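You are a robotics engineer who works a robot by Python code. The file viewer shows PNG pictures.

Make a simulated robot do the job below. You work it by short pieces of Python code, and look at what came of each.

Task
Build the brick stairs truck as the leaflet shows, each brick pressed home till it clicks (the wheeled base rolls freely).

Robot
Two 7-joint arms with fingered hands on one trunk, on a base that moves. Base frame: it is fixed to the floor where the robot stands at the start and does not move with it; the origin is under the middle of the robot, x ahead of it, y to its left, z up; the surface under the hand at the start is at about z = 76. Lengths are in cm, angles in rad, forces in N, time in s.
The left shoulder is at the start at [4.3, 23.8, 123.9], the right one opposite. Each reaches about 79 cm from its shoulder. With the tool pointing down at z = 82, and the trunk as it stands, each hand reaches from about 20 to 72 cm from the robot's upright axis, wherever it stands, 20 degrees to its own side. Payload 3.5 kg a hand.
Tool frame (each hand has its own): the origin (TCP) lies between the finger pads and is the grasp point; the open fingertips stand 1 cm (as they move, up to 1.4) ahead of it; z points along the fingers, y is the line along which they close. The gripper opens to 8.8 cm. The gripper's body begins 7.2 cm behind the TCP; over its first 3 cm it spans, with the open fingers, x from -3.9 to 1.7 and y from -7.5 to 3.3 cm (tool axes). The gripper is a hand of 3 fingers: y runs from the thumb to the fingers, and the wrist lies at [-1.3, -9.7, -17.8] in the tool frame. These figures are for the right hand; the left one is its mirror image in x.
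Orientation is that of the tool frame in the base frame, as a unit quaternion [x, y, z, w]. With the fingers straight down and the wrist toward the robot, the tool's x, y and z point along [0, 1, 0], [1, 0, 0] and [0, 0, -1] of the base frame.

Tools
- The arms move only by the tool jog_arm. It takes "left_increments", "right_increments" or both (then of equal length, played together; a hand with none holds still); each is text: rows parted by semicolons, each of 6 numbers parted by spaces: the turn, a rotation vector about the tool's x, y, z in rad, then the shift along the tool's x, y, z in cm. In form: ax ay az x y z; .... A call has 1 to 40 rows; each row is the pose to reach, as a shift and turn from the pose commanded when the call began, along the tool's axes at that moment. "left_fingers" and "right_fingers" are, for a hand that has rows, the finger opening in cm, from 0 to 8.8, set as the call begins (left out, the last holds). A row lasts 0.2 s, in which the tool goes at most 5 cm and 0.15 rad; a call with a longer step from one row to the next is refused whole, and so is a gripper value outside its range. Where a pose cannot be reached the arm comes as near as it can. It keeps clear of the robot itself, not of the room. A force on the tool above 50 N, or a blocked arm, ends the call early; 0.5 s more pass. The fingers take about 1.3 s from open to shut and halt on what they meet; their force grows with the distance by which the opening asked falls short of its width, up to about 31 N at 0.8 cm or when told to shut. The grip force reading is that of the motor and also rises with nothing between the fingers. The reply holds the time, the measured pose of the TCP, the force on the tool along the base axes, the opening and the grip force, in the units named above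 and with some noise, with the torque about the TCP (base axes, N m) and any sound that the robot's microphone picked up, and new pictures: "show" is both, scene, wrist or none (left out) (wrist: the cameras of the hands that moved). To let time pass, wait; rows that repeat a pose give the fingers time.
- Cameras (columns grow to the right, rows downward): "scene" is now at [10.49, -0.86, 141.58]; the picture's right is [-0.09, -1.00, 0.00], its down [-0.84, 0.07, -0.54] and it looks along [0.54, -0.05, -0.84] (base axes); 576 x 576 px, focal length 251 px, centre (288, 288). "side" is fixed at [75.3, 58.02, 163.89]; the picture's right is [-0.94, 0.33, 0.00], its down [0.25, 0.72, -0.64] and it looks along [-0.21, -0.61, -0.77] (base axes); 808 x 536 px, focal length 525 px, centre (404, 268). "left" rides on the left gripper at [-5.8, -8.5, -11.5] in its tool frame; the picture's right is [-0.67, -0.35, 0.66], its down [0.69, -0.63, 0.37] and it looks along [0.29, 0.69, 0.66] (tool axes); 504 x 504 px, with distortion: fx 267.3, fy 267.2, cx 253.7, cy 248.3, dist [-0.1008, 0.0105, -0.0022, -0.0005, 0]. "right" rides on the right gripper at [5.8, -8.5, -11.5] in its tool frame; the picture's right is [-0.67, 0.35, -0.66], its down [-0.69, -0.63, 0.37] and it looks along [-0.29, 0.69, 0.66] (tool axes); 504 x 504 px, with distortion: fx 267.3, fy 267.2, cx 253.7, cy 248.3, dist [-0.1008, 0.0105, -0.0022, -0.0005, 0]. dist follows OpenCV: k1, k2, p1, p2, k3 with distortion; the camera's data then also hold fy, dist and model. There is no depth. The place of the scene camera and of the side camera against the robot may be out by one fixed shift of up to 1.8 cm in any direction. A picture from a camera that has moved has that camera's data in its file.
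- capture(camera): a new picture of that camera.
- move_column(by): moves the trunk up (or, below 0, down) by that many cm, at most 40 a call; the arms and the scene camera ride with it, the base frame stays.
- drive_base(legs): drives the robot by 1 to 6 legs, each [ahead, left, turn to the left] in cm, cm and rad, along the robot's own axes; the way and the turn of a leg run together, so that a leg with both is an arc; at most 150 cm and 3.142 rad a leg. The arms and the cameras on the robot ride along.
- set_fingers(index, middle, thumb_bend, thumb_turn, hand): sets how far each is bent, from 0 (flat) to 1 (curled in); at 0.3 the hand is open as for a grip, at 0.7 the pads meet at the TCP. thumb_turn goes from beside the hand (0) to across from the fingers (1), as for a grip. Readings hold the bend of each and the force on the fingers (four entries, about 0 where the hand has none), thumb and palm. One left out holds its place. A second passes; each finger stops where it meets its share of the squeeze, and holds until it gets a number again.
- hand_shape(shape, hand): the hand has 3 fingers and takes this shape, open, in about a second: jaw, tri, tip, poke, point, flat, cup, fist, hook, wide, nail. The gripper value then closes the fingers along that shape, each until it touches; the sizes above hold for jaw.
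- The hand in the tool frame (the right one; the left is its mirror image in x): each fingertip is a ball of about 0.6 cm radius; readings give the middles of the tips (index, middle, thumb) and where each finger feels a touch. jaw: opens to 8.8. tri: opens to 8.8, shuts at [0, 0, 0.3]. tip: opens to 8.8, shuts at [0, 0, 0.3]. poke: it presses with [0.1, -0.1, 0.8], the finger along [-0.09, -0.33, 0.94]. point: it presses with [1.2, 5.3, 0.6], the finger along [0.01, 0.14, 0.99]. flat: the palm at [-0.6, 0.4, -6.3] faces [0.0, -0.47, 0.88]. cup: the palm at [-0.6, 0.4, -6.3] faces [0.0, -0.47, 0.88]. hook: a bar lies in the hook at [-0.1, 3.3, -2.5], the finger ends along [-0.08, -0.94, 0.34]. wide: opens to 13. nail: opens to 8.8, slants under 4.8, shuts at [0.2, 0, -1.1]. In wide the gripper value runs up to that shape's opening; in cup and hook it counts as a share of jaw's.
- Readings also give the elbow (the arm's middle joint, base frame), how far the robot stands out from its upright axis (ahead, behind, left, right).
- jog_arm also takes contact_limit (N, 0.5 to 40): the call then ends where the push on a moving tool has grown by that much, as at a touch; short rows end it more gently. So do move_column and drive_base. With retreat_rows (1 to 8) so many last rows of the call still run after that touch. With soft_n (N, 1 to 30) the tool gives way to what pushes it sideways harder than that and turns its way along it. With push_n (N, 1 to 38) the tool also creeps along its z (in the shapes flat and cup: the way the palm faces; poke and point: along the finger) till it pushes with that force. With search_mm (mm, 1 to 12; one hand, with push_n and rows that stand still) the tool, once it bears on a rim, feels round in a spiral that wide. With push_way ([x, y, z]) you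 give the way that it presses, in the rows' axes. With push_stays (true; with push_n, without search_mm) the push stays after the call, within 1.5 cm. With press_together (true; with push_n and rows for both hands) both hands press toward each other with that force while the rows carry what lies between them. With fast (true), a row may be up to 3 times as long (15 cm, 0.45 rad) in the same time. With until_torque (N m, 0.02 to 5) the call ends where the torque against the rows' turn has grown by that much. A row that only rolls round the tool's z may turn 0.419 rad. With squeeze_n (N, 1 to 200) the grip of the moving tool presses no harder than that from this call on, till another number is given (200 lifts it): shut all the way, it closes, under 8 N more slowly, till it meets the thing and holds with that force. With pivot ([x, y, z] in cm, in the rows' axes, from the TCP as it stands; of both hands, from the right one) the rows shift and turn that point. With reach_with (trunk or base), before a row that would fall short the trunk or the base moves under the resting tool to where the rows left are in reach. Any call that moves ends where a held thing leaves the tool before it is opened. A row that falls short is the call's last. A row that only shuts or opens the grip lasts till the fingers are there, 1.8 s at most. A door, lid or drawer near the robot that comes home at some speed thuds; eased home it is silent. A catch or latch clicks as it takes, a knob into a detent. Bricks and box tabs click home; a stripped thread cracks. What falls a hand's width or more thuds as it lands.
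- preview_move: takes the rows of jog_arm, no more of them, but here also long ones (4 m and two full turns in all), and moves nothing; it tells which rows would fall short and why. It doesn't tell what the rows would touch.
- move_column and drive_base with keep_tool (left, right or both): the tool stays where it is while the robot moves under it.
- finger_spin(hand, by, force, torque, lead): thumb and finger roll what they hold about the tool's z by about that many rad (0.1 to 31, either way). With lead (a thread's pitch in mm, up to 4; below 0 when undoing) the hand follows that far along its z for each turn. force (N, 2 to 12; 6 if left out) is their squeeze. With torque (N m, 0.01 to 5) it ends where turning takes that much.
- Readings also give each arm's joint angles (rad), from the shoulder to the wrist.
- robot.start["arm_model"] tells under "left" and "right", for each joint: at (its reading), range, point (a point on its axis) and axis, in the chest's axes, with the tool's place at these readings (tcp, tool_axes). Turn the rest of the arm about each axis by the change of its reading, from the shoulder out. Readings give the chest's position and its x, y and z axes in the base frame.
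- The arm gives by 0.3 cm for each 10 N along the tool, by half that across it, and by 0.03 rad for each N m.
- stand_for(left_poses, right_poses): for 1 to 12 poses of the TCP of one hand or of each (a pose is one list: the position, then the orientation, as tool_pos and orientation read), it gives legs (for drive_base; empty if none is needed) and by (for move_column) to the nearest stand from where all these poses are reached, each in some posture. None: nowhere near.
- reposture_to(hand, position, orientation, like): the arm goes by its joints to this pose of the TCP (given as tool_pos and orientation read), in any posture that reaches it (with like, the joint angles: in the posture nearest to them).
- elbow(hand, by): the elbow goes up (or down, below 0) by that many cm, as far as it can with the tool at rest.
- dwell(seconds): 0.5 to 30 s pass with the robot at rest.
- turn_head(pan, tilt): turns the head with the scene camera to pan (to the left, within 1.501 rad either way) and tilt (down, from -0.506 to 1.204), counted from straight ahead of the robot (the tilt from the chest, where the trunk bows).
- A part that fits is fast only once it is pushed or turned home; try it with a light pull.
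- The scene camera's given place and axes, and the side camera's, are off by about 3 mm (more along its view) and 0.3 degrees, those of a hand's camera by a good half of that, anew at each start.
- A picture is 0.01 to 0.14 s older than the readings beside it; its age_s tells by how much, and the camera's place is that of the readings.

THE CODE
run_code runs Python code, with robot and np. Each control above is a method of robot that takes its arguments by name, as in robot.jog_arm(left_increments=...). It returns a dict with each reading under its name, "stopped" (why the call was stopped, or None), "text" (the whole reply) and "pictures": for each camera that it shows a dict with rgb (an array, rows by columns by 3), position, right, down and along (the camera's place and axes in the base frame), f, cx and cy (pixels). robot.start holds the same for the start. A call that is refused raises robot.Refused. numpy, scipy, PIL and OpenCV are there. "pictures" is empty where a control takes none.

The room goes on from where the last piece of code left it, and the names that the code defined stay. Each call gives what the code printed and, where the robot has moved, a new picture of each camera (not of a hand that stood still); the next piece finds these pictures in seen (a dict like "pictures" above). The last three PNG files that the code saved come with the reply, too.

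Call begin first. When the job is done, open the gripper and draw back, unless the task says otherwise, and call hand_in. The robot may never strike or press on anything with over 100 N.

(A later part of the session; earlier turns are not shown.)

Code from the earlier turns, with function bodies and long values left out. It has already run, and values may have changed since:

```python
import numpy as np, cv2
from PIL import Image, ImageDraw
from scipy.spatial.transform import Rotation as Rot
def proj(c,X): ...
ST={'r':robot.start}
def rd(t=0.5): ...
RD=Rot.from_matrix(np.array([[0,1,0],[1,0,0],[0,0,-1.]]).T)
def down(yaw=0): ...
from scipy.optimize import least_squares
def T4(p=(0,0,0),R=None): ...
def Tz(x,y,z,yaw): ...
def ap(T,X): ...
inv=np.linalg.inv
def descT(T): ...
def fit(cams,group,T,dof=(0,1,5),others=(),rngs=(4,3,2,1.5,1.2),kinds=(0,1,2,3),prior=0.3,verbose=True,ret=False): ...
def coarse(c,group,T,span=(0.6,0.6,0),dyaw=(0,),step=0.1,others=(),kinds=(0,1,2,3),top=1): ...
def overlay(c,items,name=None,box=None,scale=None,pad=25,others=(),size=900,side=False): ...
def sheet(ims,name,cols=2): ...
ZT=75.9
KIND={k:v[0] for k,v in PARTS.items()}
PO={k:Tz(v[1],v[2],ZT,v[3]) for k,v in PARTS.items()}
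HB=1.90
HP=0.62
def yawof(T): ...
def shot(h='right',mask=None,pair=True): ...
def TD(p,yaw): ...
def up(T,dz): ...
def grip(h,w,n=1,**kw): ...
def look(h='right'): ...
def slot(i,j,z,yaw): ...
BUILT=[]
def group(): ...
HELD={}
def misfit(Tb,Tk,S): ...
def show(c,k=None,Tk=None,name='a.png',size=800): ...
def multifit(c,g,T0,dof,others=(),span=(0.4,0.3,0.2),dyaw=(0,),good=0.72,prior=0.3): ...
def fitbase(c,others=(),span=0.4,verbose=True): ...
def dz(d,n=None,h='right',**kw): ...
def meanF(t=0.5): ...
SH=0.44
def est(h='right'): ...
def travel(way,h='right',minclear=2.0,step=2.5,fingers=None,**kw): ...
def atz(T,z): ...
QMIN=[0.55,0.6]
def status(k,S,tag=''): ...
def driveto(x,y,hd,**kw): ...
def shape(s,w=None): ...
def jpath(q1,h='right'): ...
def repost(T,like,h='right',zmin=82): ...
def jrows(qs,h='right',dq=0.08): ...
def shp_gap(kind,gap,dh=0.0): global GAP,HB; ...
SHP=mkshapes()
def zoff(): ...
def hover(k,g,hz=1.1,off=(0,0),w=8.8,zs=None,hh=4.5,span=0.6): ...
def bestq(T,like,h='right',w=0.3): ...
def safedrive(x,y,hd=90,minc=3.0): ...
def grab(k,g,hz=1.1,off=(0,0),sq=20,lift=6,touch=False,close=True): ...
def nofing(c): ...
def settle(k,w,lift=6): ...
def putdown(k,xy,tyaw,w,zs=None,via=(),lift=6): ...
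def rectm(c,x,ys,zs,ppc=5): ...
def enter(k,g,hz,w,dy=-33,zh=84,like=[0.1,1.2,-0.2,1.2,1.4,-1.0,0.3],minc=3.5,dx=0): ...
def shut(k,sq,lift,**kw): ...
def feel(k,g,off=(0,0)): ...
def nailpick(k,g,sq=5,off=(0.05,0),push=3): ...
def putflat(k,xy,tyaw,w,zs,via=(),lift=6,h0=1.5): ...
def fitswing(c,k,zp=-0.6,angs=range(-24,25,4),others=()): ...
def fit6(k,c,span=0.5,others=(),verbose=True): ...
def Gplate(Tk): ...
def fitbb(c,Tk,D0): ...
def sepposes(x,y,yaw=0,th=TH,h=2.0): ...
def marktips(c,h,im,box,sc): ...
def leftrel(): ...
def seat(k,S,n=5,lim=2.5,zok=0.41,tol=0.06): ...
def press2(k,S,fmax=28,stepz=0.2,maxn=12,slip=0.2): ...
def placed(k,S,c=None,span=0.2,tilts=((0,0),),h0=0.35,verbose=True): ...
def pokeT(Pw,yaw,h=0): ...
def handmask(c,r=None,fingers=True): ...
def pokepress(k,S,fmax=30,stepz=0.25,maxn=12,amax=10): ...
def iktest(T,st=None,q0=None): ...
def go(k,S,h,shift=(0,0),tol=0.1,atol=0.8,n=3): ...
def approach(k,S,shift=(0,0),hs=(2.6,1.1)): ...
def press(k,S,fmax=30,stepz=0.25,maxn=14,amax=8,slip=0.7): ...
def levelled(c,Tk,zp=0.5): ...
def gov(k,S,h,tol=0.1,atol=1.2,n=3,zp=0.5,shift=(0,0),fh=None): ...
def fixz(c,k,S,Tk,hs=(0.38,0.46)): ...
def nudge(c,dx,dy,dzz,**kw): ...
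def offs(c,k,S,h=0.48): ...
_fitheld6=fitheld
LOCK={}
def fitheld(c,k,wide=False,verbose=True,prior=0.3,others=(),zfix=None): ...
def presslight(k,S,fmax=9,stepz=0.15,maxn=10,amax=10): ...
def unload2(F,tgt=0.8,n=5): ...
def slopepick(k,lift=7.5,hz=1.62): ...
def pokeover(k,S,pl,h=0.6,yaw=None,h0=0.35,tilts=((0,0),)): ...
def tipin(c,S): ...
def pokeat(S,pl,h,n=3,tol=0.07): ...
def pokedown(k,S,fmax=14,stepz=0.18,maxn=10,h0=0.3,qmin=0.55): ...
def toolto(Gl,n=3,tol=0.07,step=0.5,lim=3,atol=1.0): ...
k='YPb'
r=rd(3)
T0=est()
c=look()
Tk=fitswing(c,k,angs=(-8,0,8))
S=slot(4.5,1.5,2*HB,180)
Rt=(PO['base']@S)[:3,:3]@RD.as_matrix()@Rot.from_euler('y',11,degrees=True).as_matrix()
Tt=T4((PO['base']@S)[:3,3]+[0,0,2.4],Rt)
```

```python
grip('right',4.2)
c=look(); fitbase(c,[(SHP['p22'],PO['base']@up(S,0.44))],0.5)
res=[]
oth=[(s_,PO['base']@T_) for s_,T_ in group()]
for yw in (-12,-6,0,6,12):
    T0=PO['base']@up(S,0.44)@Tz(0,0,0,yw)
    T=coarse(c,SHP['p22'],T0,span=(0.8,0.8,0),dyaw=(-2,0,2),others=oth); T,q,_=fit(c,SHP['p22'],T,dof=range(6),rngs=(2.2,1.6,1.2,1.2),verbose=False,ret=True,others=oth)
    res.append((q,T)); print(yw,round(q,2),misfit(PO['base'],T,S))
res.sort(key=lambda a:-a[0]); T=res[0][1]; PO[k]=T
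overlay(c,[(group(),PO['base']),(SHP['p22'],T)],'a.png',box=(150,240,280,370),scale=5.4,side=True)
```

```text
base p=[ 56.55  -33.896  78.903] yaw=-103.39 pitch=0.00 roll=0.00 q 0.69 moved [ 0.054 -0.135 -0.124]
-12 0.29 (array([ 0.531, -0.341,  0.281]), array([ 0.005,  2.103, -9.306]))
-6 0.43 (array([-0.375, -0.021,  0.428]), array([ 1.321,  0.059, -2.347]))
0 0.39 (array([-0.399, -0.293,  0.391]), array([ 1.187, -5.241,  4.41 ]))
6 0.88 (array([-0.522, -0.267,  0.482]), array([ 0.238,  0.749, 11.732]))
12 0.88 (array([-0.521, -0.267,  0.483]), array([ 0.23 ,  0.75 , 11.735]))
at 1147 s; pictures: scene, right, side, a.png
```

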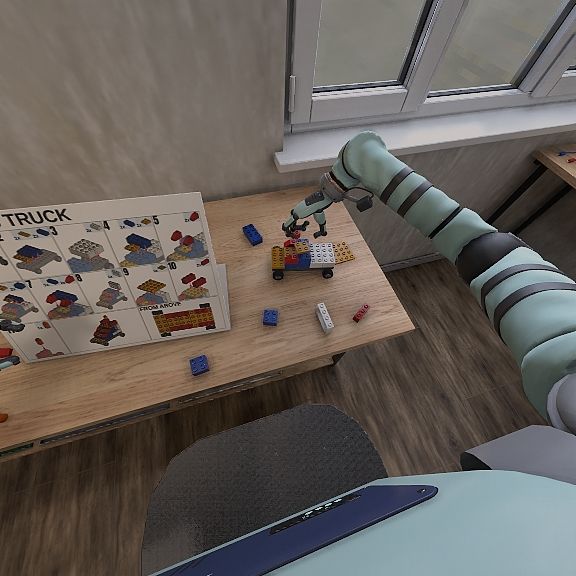

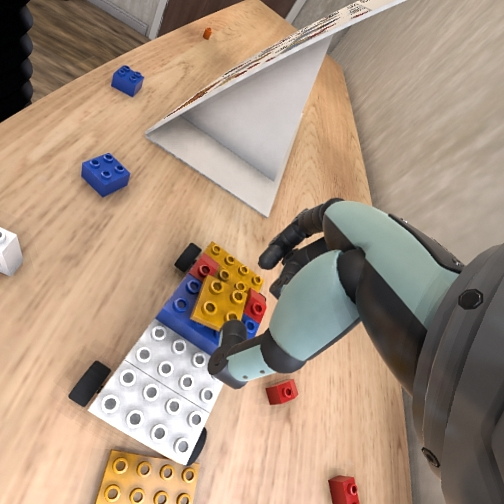

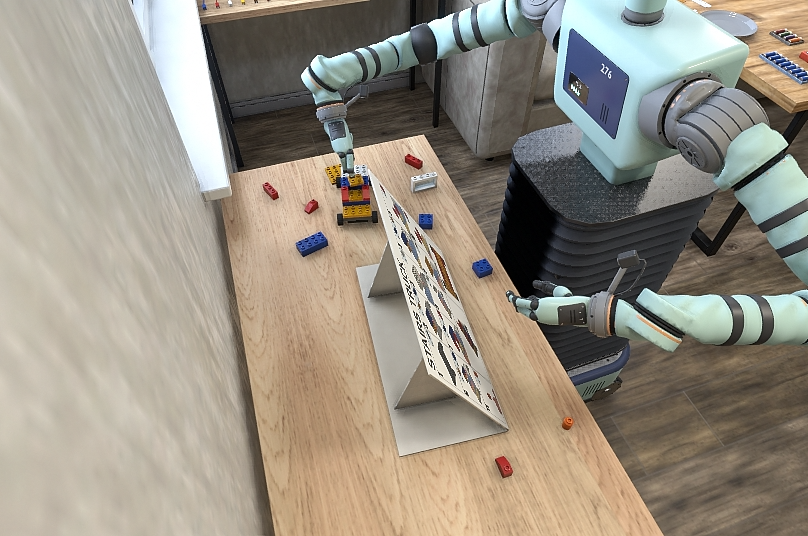

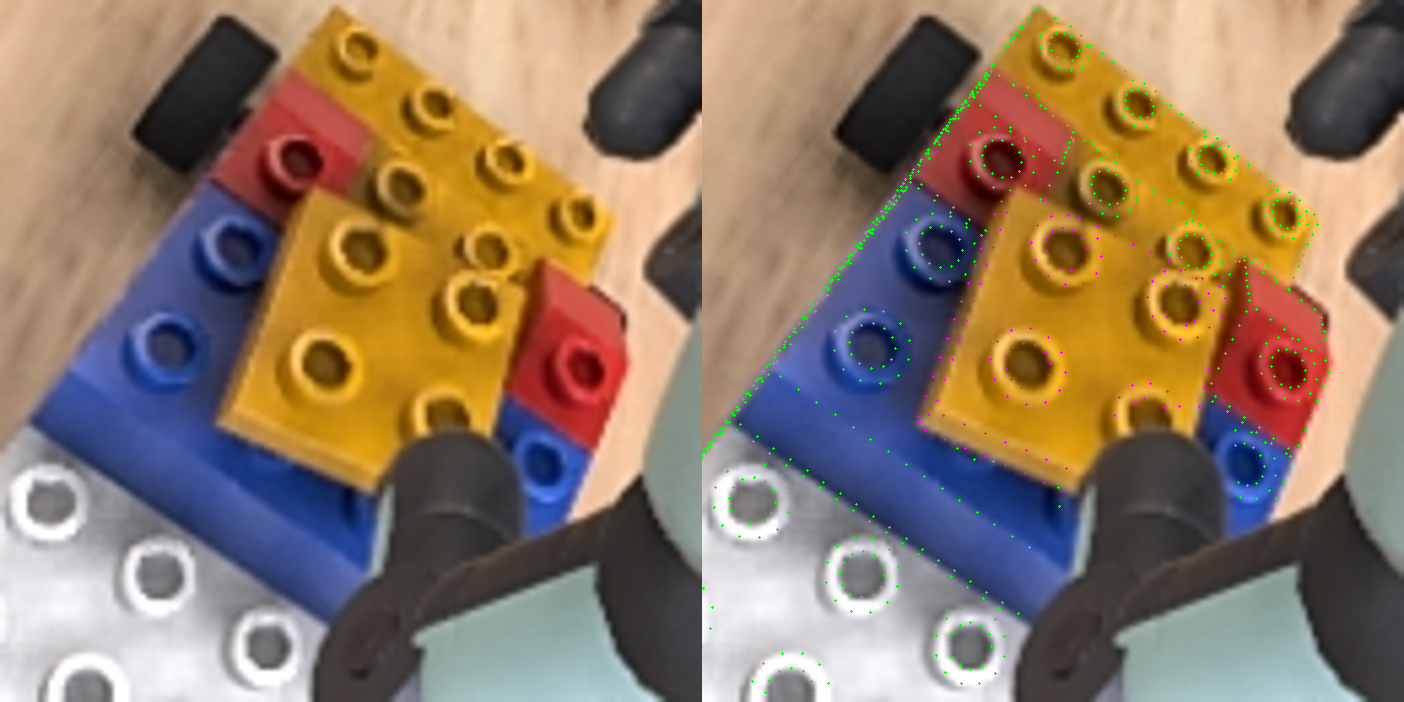

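```python
T0=est(); travel([TD(T0[:3,3]+[0,0,1.0],yawof(T))],step=1.0)
shape('tip',4.3)
def restfit(k,Sl,c,h=0.0):
    oth=[(s_,PO['base']@T_) for s_,T_ in group()]
    T,q=multifit(c,SHP[KIND[k]],PO['base']@Sl,(0,1,5),oth,span=(0.3,0.3,0),dyaw=(-2,0,2)); Sl2=inv(PO['base'])@T; print('  rest',descT(Sl2),'q %.2f'%q); return Sl2
Sl=inv(PO['base'])@T; Sl=Tz(Sl[0,3],Sl[1,3],2*HB+0.46,yawof(Sl))
c=look(); fitbase(c,[(SHP['p22'],PO['base']@Sl)]); Sl=restfit(k,Sl,c)
Hl=T4((0,0,0.36+0.3))@T4(R=down(0))@T4((-0.08,0,0))
c=toolto(up(Sl,1.5)@Hl,n=1); Sl=restfit(k,Sl,c)
c=toolto(Sl@Hl,n=3,tol=0.06); Sl=restfit(k,Sl,c); F=meanF()
print('tool in plate',(inv(PO['base']@Sl)@c['tool'])[:3,3])
overlay(c,[(group(),PO['base']),(SHP['p22'],PO['base']@Sl)],'a.png',box=(160,230,290,360),scale=5.4,side=True)
```

```text
path: leaflet 15.0 wall 26.2 table 19.3 ikerr 0.00 q [ 0.86  0.79 -0.49  1.42  2.08 -1.73 -0.51]
travel -> [56.63, -33.64, 87.37] F [-0.1, -0.5, -0.2] q [ 0.87  0.8  -0.51  1.44  2.09 -1.7  -0.51] clear [14.9, 16.0, 26.4, 19.6] 
base p=[ 56.579 -33.91   78.959] yaw=-103.29 pitch=0.00 roll=0.00 q 0.68 moved [ 0.029 -0.014  0.056]
  rest p=[-0.518 -0.264  4.26 ] yaw=-168.60 pitch=0.00 roll=0.00 q 0.83
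   toolto [-0.018  0.418 -2.031] [-0.2 -0.1 -0.2] q 0.64
   toolto [ 0.04   0.022 -0.012]
  rest p=[-0.51  -0.276  4.26 ] yaw=-168.27 pitch=0.00 roll=0.00 q 0.83
   toolto [ 0.027  0.018 -1.514] [-0.2  0.1  0.1] q 0.61
   toolto [ 0.029  0.076 -0.014] [ 0.4 -0.2  0.1] q 0.59
   toolto [ 0.014 -0.055 -0.015] [0.1 0.4 0.1] q 0.59
  rest p=[-0.516 -0.273  4.26 ] yaw=-168.41 pitch=0.00 roll=0.00 q 0.83
  F [0.06, 0.2, -0.15] M [0.02, -0.01, 0.04] fingers [0.0, 0.1, 0.0, 0.0, 0.0, 0.1] 
tool in plate [ 0.049 -0.06   0.675]
at 1155 s; pictures: scene, right, side, a.png
```

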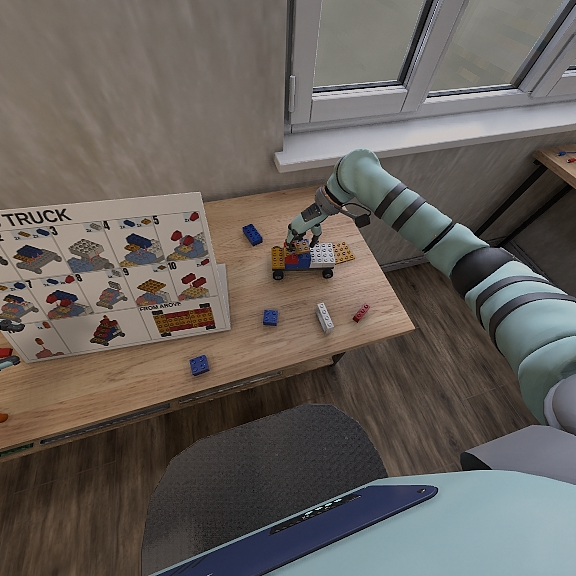

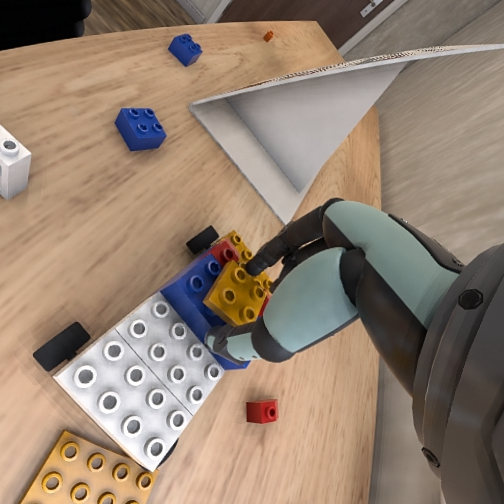

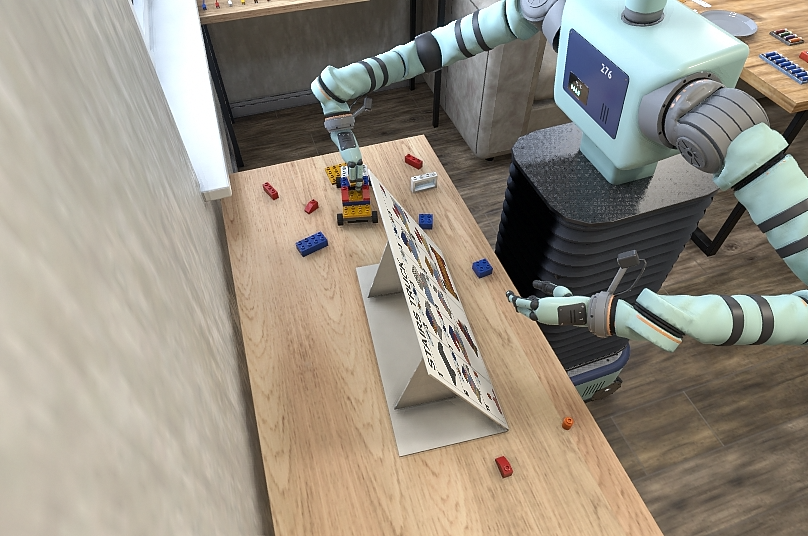

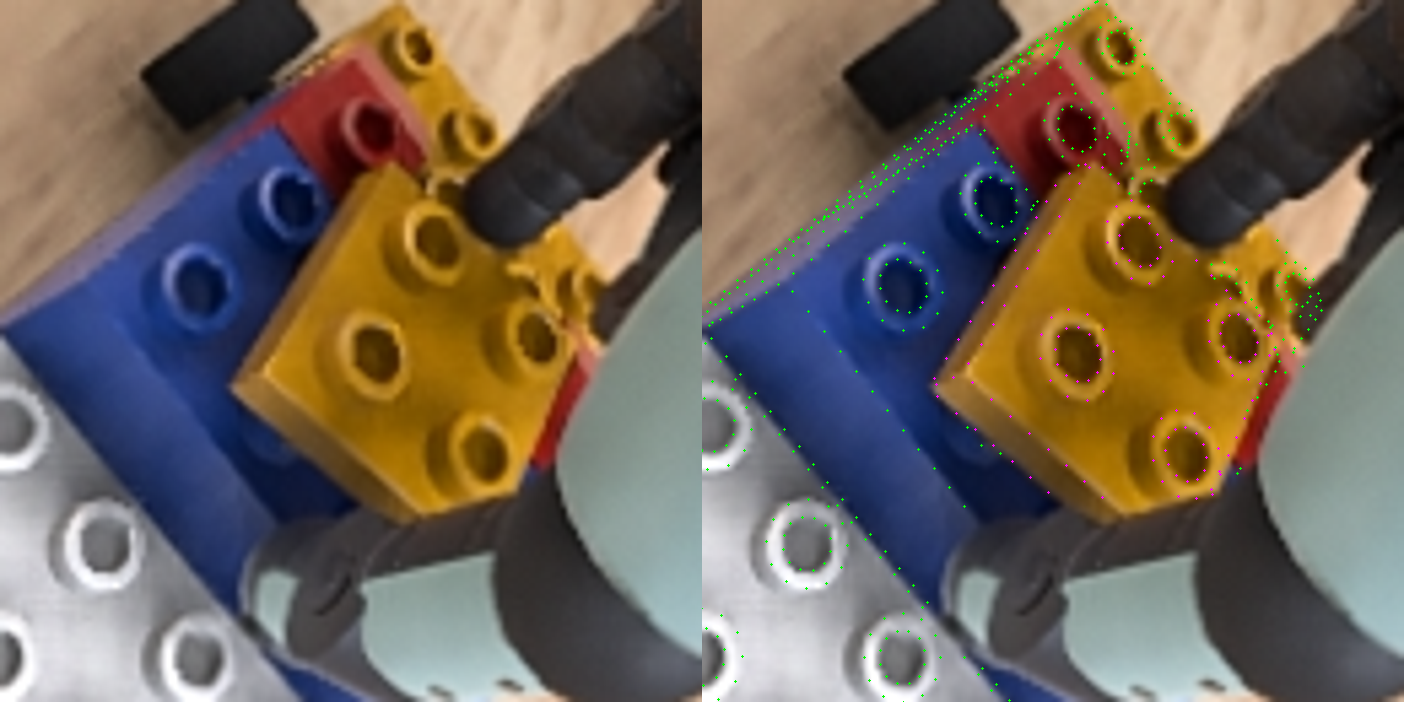

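```python
HELD[k]=inv(c['tool'])@PO['base']@Sl; LOCK[k]=(0,1,3,4,5)
grip('right',0,squeeze_n=11); F=meanF(); print(ST['r']['right_width'],ST['r'].get('right_touch'),ST['r']['right_fingertips'])
c=look(); Tk=fitheld(c,k); Hs=HELD[k].copy(); _fitheld6(c,k); HELD[k]=Hs
tc=ST['r'].get('right_touch'); assert tc and abs(tc[0][1]-tc[2][1]-3.15)<0.3
dz(-0.45,3); c,Tk,dp,da=status(k,S); print(ST['r'].get('right_touch'))
c,Tk,Tb=go(k,S,0.8,tol=0.05,atol=1.2,n=4)
for i in range(7):
    r=dz(0.13,2); F=meanF(); c,Tk,dp,da=status(k,S)
    if F[2]>2.5: break
overlay(c,[(group(),PO['base']),(SHP['p22'],Tk)],'a.png',box=(160,230,290,360),scale=5.4,side=True); print(ST['r']['right_width'],ST['r'].get('right_touch'))
```

```text
F [0.11, 0.22, 0.24] M [0.02, 0.0, 0.03] fingers [10.5, 0.1, 0.0, 0.1, 10.5, 0.1] 
2.75 [[-0.04, 1.6, 0.28], None, [0.02, -1.67, 0.14]] [[-0.01, 1.88, 0.28], [-0.68, -0.29, -4.68], [-0.05, -2.02, 0.15]]
held YPb in tool [-0.032  0.093  0.675] up [ 0.007 -0.002 -1.   ] x [-0.024  1.    -0.002] q 0.83
held YPb in tool [ 0.037 -0.032  0.531] up [ 0.001  0.015 -1.   ] change [-0.126  0.066  0.145] [ 0.3   0.93 -0.  ] q 0.88
    misfit [-0.33  -0.186  0.964] [ 0.89 -0.02 10.12] held [-0.037  0.084  0.675] q 0.78 0.67
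[[0.04, 1.58, 0.27], None, [0.02, -1.5, 0.19]]
  go [-0.331 -0.188  0.963] [ 0.79 -0.01 10.13] q 0.77 0.67
  go [-0.026  0.105  0.822] [0.68 0.03 1.62] q 0.79 0.69
  go [ 0.023 -0.069  0.766] [ 0.13 -0.13 -0.29] q 0.76 0.70
  go [0.043 0.011 0.839] [ 0.02 -0.16 -0.17] q 0.77 0.71
  F [-0.13, -0.39, -0.28] M [0.03, 0.02, -0.01] fingers [10.6, 0.0, 0.1, 0.0, 10.8, 0.1] 
    misfit [ 0.004 -0.013  0.74 ] [-0.09 -0.1  -0.16] held [-0.088  0.091  0.675] q 0.77 0.68
  F [0.19, 0.16, -0.07] M [0.01, -0.02, -0.02] fingers [10.7, 0.0, 0.0, 0.0, 10.7, 0.0] 
    misfit [-0.024  0.049  0.596] [ 0.19 -0.3  -0.2 ] held [-0.089  0.085  0.675] q 0.80 0.70
  F [0.21, 0.17, -0.13] M [-0.01, -0.03, -0.03] fingers [10.8, 0.0, 0.1, 0.1, 10.7, 0.0] 
    misfit [-0.09   0.016  0.395] [ 0.17 -0.4  -0.1 ] held [-0.093  0.088  0.675] q 0.83 0.67
  F [0.7, -0.52, 1.72] M [-0.02, -0.01, 0.0] fingers [9.9, 0.1, 0.0, 0.0, 9.9, 0.0] 
    misfit [-0.062  0.037  0.303] [0.56 0.68 0.11] held [-0.116  0.095  0.674] q 0.80 0.68
  F [0.94, -0.54, 3.14] M [-0.03, 0.0, 0.02] fingers [9.9, 0.0, 0.0, 0.1, 10.0, 0.0] 
    misfit [-0.09   0.044  0.262] [0.29 0.93 0.18] held [-0.132  0.122  0.674] q 0.83 0.69
2.65 [[-0.07, 1.53, 0.33], None, [0.0, -1.56, 0.2]]
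at 1168 s; pictures: scene, right, side, a.png
```

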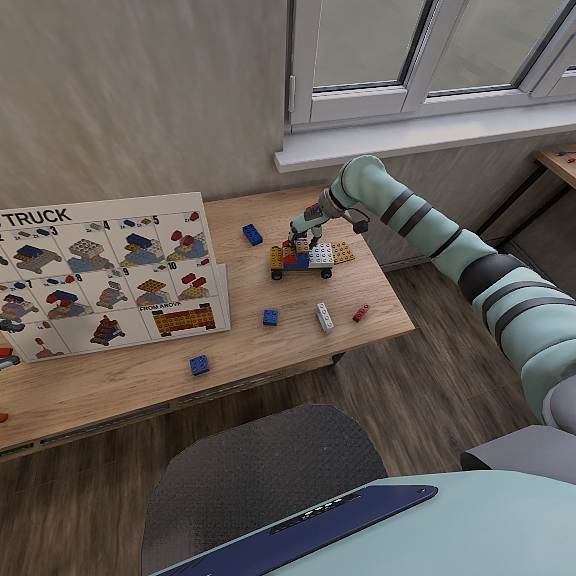

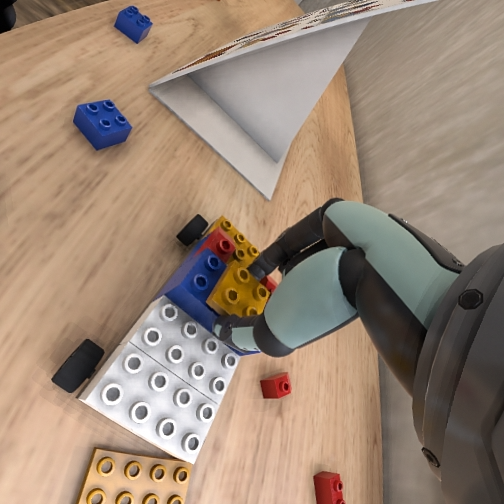

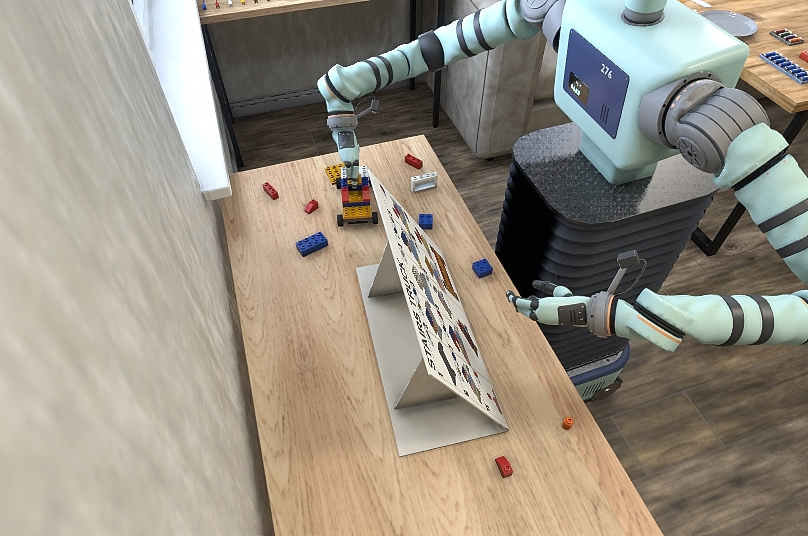

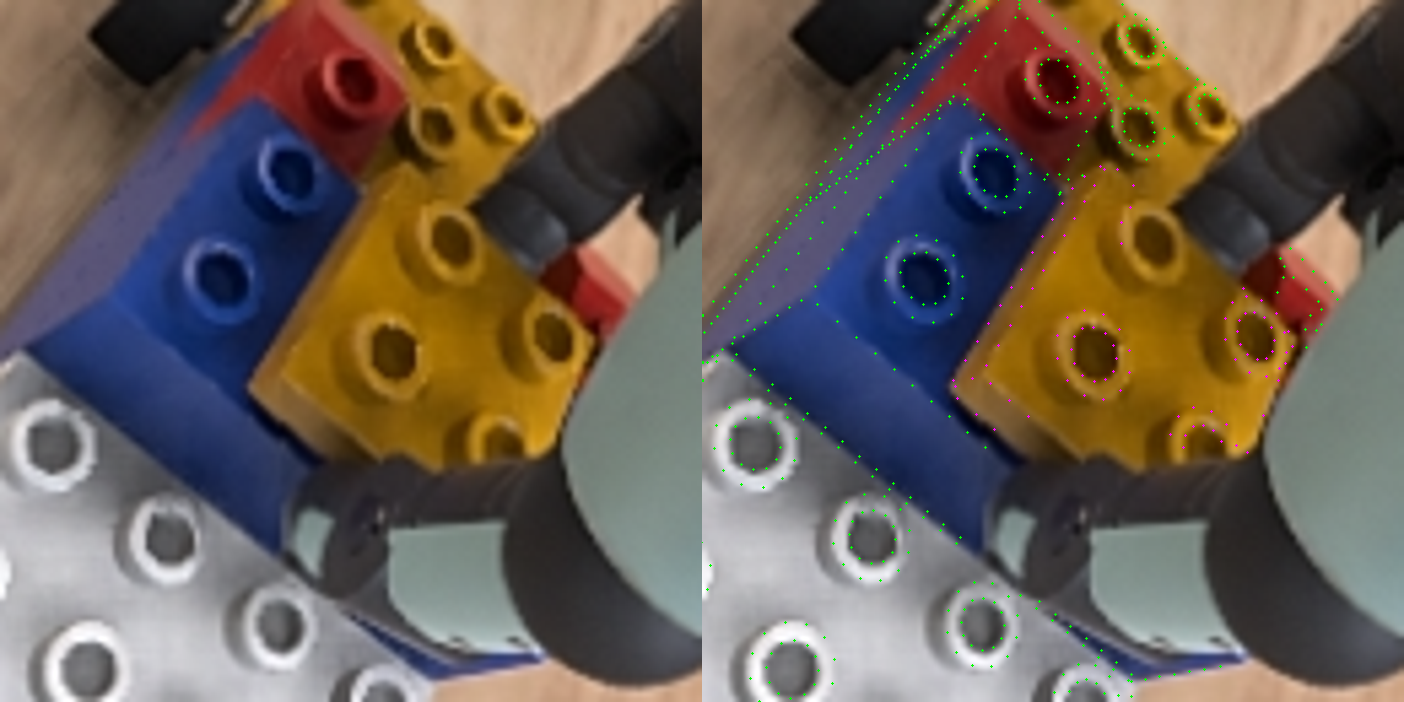

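```python
grip('right',0,squeeze_n=18); meanF()
LOCK.pop(k); c,Tk,dp,da=status(k,S)
ok,F=presslight(k,S,fmax=17,stepz=0.2,maxn=9); print(ok)
if ok:
    F=unload2(F,tgt=2.0); grip('right',4.0,2); dz(-4,6)
    c,T,dp,da=placed(k,S,h0=0.0); BUILT.append((k,S)); show(c,size=700)
else:
    c=look(); overlay(c,[(group(),PO['base']),(SHP['p22'],c['tool']@HELD[k])],'a.png',box=(160,230,290,360),scale=5.4,side=True)
```

```text
F [1.49, -0.42, 3.24] M [-0.04, 0.03, -0.02] fingers [17.1, 0.0, 0.0, 0.0, 17.1, 0.0] 
    misfit [ 0.071 -0.035  0.432] [ 0.13 -0.35  0.06] held [-0.03  -0.033  0.504] q 0.83 0.69
  F [1.1, 0.07, 4.6] M [0.24, -0.06, 0.03] fingers [26.7, 0.1, 0.0, 0.0, 15.8, 0.1] 
    misfit [ 0.294 -0.113  0.701] [-2.72  3.71  0.69] held [ 0.092 -0.165  0.108] q 0.47 0.69
       2.34 [[-0.21, 1.59, 0.58], None, [0.02, -1.48, 0.1]]
  F [0.99, -0.43, 10.48] M [-0.04, 0.0, -0.01] fingers [18.0, 0.1, 0.0, 0.1, 24.3, 0.0] 
    misfit [ 0.185 -0.173  1.028] [-2.79  0.4  -1.05] held [ 0.145 -0.248 -0.167] q 0.37 0.68
       2.12 [[-0.33, 1.49, 0.81], None, [-0.32, -1.61, 0.71]]
  F [1.25, -0.09, 14.78] M [0.01, -0.02, -0.03] fingers [19.3, 0.1, 0.0, 0.0, 26.0, 0.0] 
    misfit [ 0.176 -0.161  1.01 ] [-2.33  0.58 -0.93] held [ 0.129 -0.235 -0.149] q 0.38 0.65
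       2.12 [[-0.31, 1.43, 0.67], None, [-0.2, -1.61, 0.8]]
  F [1.11, -0.22, 18.96] M [-0.02, 0.03, -0.02] fingers [21.0, 0.1, 0.1, 0.0, 27.6, 0.0] 
    misfit [ 0.265 -0.207  1.069] [-3.06 -0.13 -1.25] held [ 0.185 -0.313 -0.223] q 0.34 0.67
       2.12 [[-0.17, 1.4, 0.7], None, [-0.27, -1.64, 0.7]]
False
at 1174 s; pictures: scene, right, side, a.png
```

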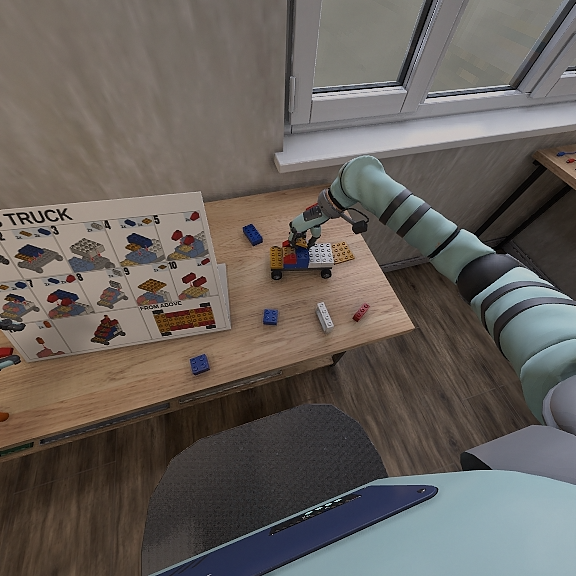

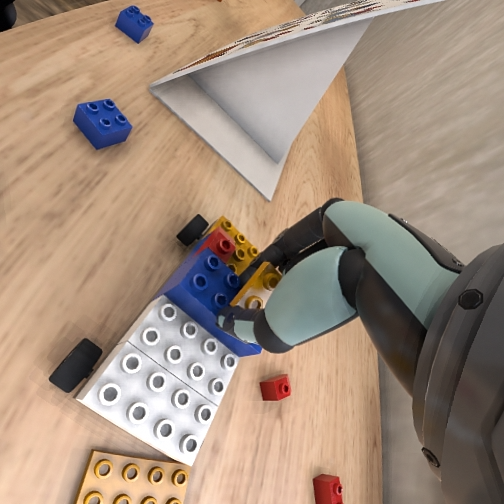

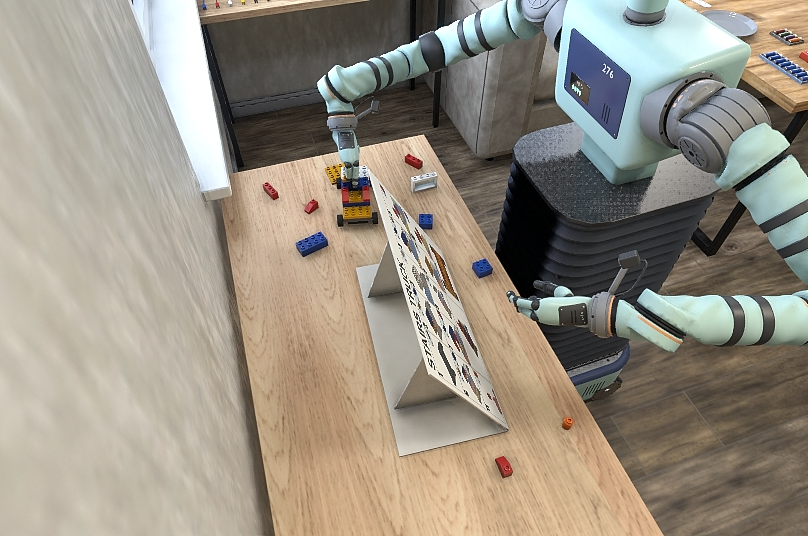

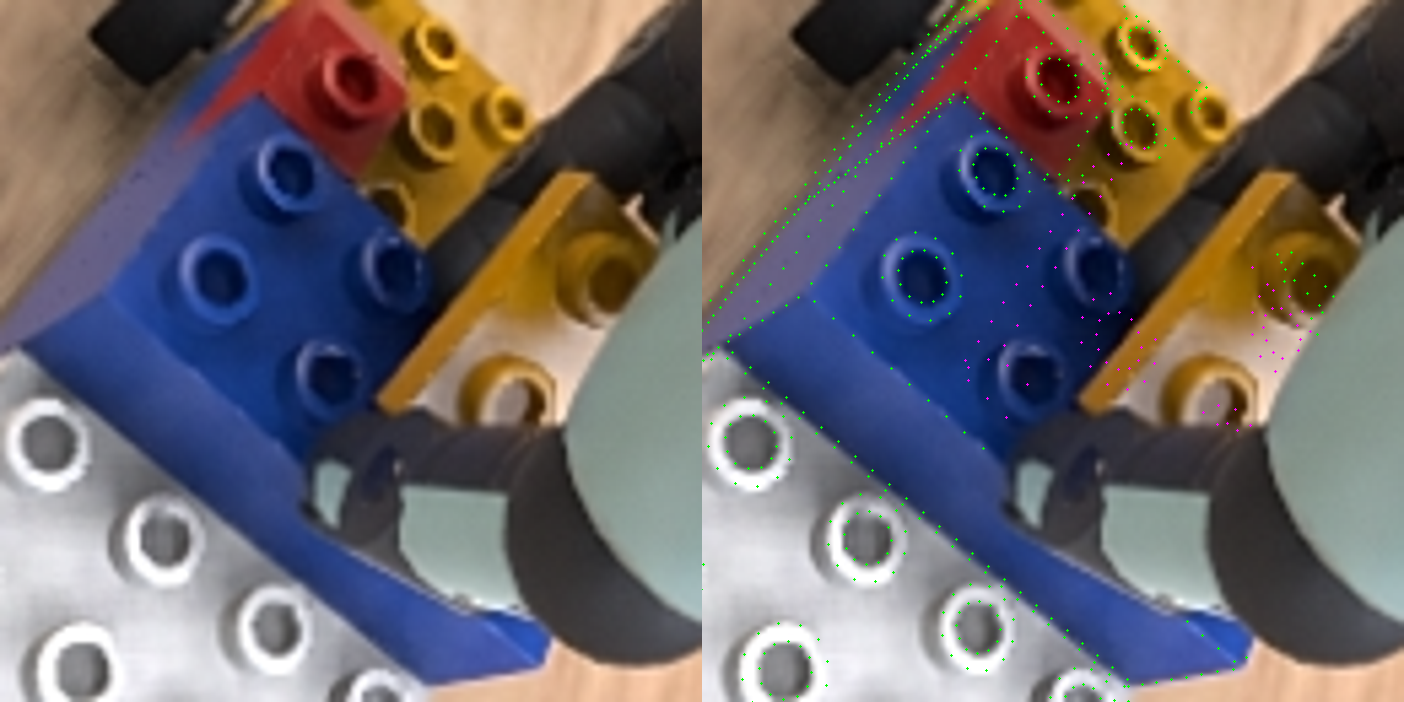

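```python
grip('right',0,squeeze_n=6); F=meanF()
F=unload2(F,tgt=2.0); print(ST['r']['right_width'],ST['r']['right_fingertips'],ST['r'].get('right_touch'))
c=look(); fitbase(c)
sd=robot.capture(camera='side')['pictures']['side']; sc=robot.capture(camera='scene')['pictures']['scene']; cl=shot('left')
ims=[Image.fromarray(c['rgb']).crop((190,235,310,355)).resize((600,600),Image.BICUBIC)]
for cam in (sd,sc,cl):
    u,v=proj(cam,c['tool'][:3,3]); ims.append(Image.fromarray(cam['rgb']).crop((int(u)-30,int(v)-30,int(u)+30,int(v)+30)).resize((600,600),Image.BICUBIC))
sheet(ims,'a.png')
```

```text
F [0.34, 0.25, 19.13] M [-0.05, 0.02, -0.05] fingers [16.4, 0.0, 0.0, 0.0, 18.2, 0.0] 
  F [0.75, -0.06, 5.54] M [-0.01, 0.04, -0.03] fingers [8.6, 0.0, 0.0, 0.0, 9.0, 0.0] 
  F [0.63, -0.36, 1.61] M [-0.01, 0.01, -0.03] fingers [5.1, 0.0, 0.1, 0.0, 5.7, 0.1] 
2.09 [[0.14, 1.39, 0.31], [-0.73, -0.24, -4.91], [0.02, -1.44, 0.14]] [[-0.16, 1.39, 0.87], None, [-0.33, -1.66, 0.84]]
base p=[ 56.644 -33.649  78.815] yaw=-103.57 pitch=0.00 roll=0.00 q 0.65 moved [-0.03  -0.137 -0.117]
at 1178 s; pictures: scene, side, a.png
```

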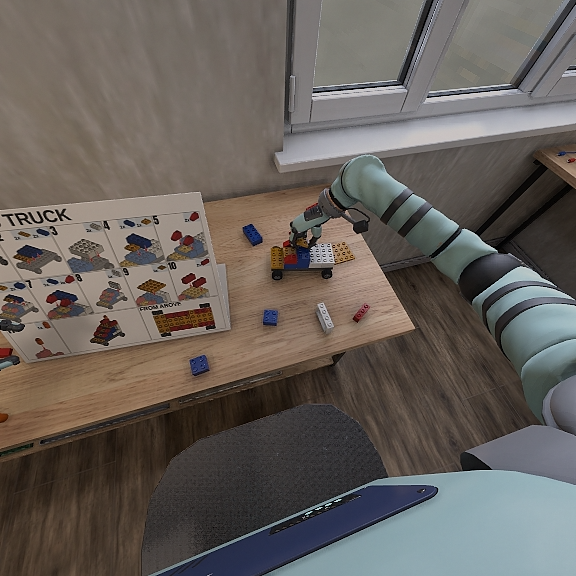

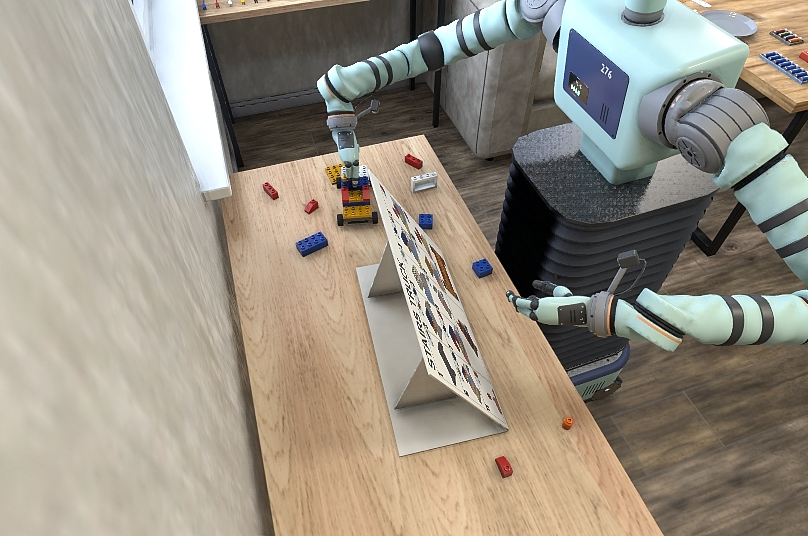

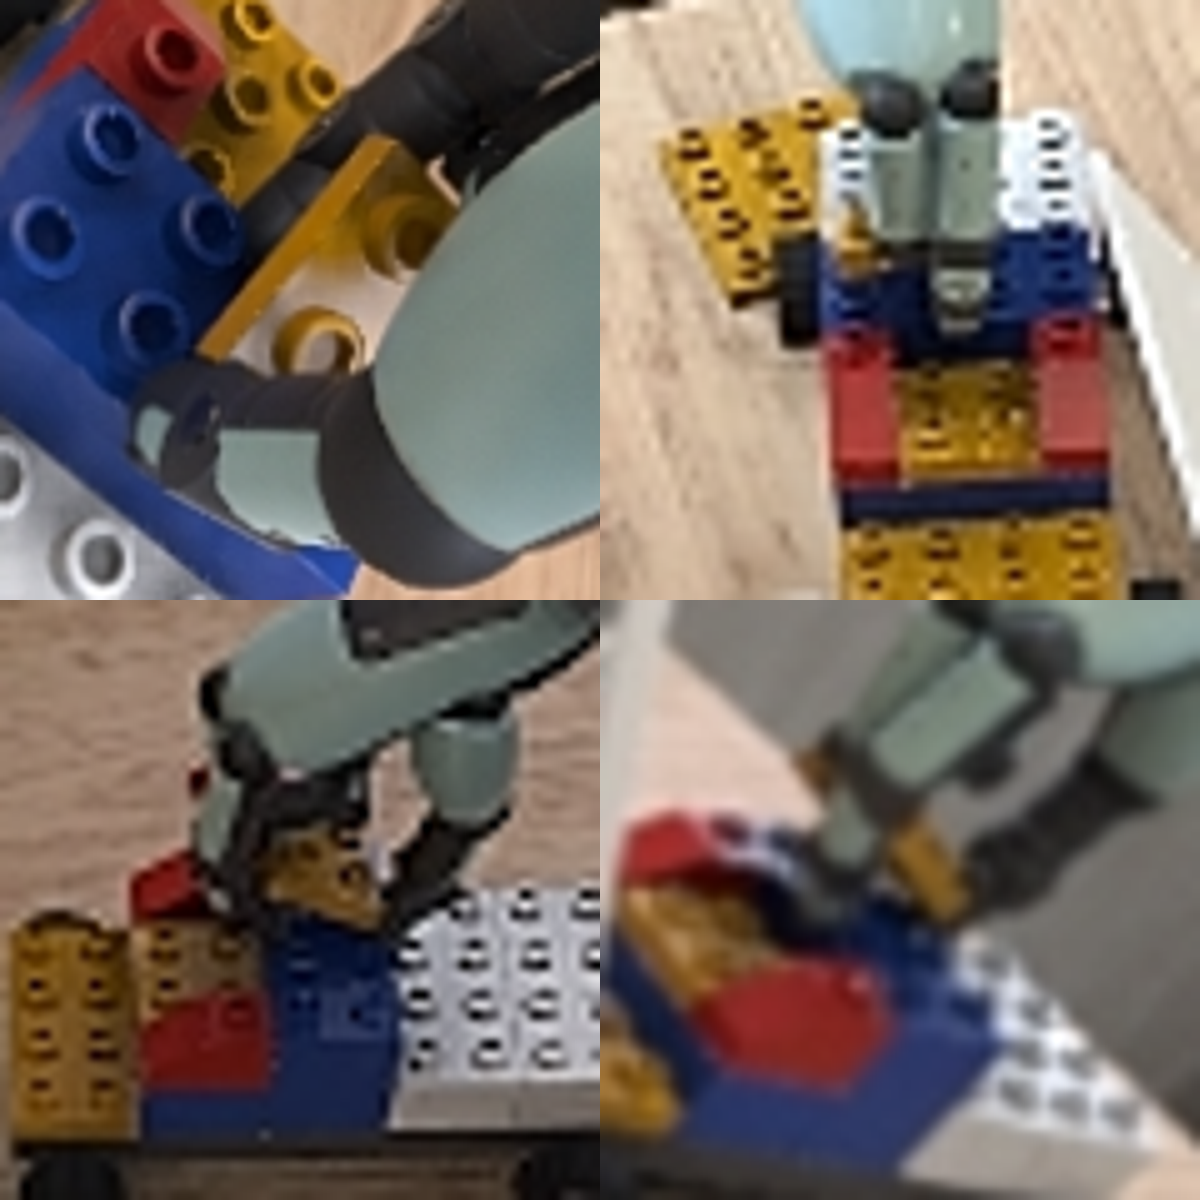

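```python
Tb=PO['base']; sh=SHP['p22']
uv=np.array([[272,282.6],[255,305.4],[268,263],[263,262.6],[233,306]])
Xl=np.array([[0.8,0.8,HP+SH],[-0.8,0.8,HP+SH],[1.56,1.56,HP],[1.56,1.56,0],[-1.2,1.56,HP]])
def f(x):
    T=Tb@S@T4(x[:3],Rot.from_rotvec(x[3:6])); X=Xl.copy(); X[4,0]=x[6]; return (proj(c,ap(T,X))-uv).ravel()
s=least_squares(f,[0,-1,1.5,0,0,0,-1.2]); T0=Tb@S@T4(s.x[:3],Rot.from_rotvec(s.x[3:6])); print(s.x,s.fun.round(1))
cc=nofing(c); T,q,_=fit(cc,sh,T0,dof=range(6),rngs=(2,1.5,1.2),verbose=False,ret=True); print(misfit(Tb,T,S),q)
print('corners in truck frame (rel. slot centre)'); print(ap(inv(Tb)@T,sh.v)-S[:3,3]); print('tips',ap(inv(Tb)@c['tool'],np.array(ST['r']['right_fingertips']))-S[:3,3])
ims=[overlay(c,[(sh,T)],box=(190,235,310,355),scale=5)]
for cam in (sd,sc,cl):
    cam=dict(cam); u,v=proj(cam,c['tool'][:3,3]); ims.append(overlay(cam,[(sh,T),(SHP['b24'],Tb@slot(4.5,1.5,HB,90))],box=(int(u)-30,int(v)-30,int(u)+30,int(v)+30),scale=10))
sheet(ims,'a.png')
```

```text
[ 0.721 -1.266  1.228  0.046 -0.496  0.015 -1.557] [ 0.3  0.  -0.3 -0.2 -0.   0.  -0.1 -0.   0.1  0.1]
(array([-0.93 ,  1.201,  1.069]), array([-10.821,  29.957,   4.672])) 0.8780819723182475
corners in truck frame (rel. slot centre)
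[[ 0.22   2.772  0.039]
 [ 0.522  2.896  0.565]
 [ 0.61  -0.278  0.532]
 [ 0.913 -0.154  1.058]
 [-2.47   2.681  1.606]
 [-2.167  2.805  2.133]
 [-2.079 -0.369  2.099]
 [-1.776 -0.245  2.626]]
tips [[-1.462 -0.188  0.613]
 [ 0.186  0.815  5.803]
 [ 1.367 -0.031  0.764]]
at 1178 s; pictures: a.png
```

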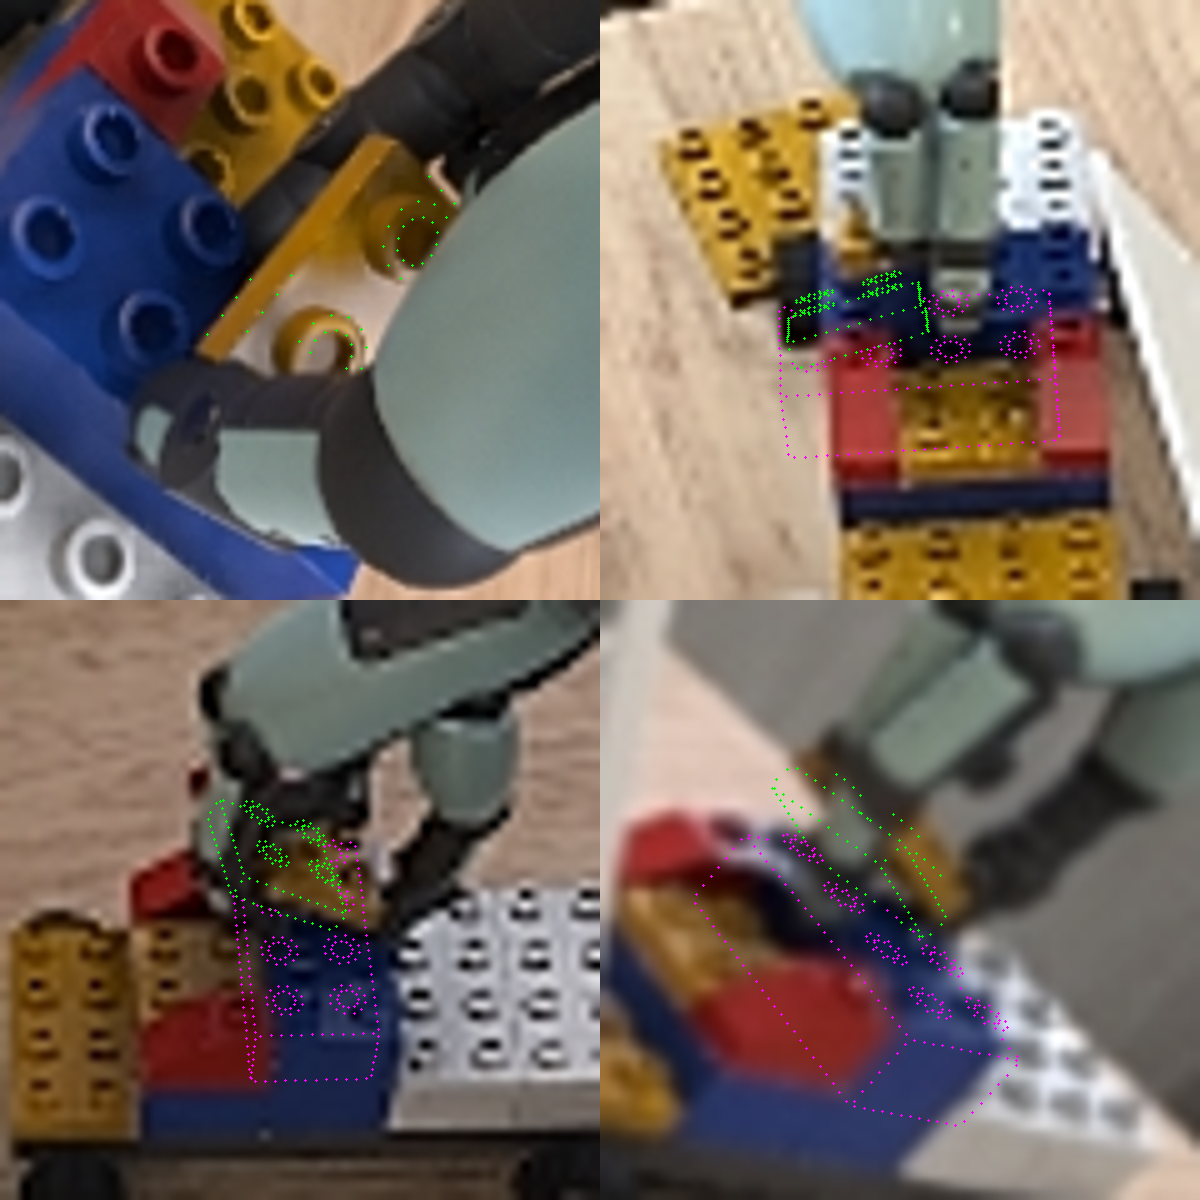

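```python
TP=T.copy(); ims=[]
def track(TP,span=0.4):
    c=look(); cc=nofing(c); best=None
    for a in (0,6,12):
        Pv=ap(TP,[-1.56,0,0]); ax=PO['base'][:3,1]
        T0=T4(Pv)@T4(R=Rot.from_rotvec(-ax*np.radians(a)))@T4(-Pv)@TP
        T=coarse(cc,sh,T0,span=(span,span,0.2),dyaw=(-4,0,4)); T,q,_=fit(cc,sh,T,dof=range(6),rngs=(2,1.5,1.2),verbose=False,ret=True)
        if best is None or q>best[1]: best=(T,q)
    dp,da=misfit(PO['base'],best[0],S); print('  plate',dp,da.round(1),'q %.2f'%best[1]); return c,best[0]
for w in (2.6,3.1,3.6):
    grip('right',w,2); r=rd(0.5); print(w,r['right_width'],r['right_finger forces'])
    c,TP=track(TP); ims.append(Image.fromarray(c['rgb']).crop((180,225,310,355)).resize((520,520),Image.BICUBIC))
sheet(ims,'a.png',3)
```

```text
2.6 2.75 [0.1, 0.1, 0.0, 0.0, 2.9, 0.0]
  plate [-0.255  0.855  1.063] [-8.5 11.9  6.7] q 0.55
3.1 3.23 [0.1, 0.0, 0.1, 0.0, 2.6, 0.1]
  plate [-0.062  0.978  0.513] [-0.4  0.8  0.9] q 0.83
3.6 3.65 [0.0, 0.0, 0.1, 0.0, 3.5, 0.0]
  plate [0.233 1.1   0.502] [-0.9  1.1  1. ] q 0.81
at 1183 s; pictures: scene, right, side, a.png
```

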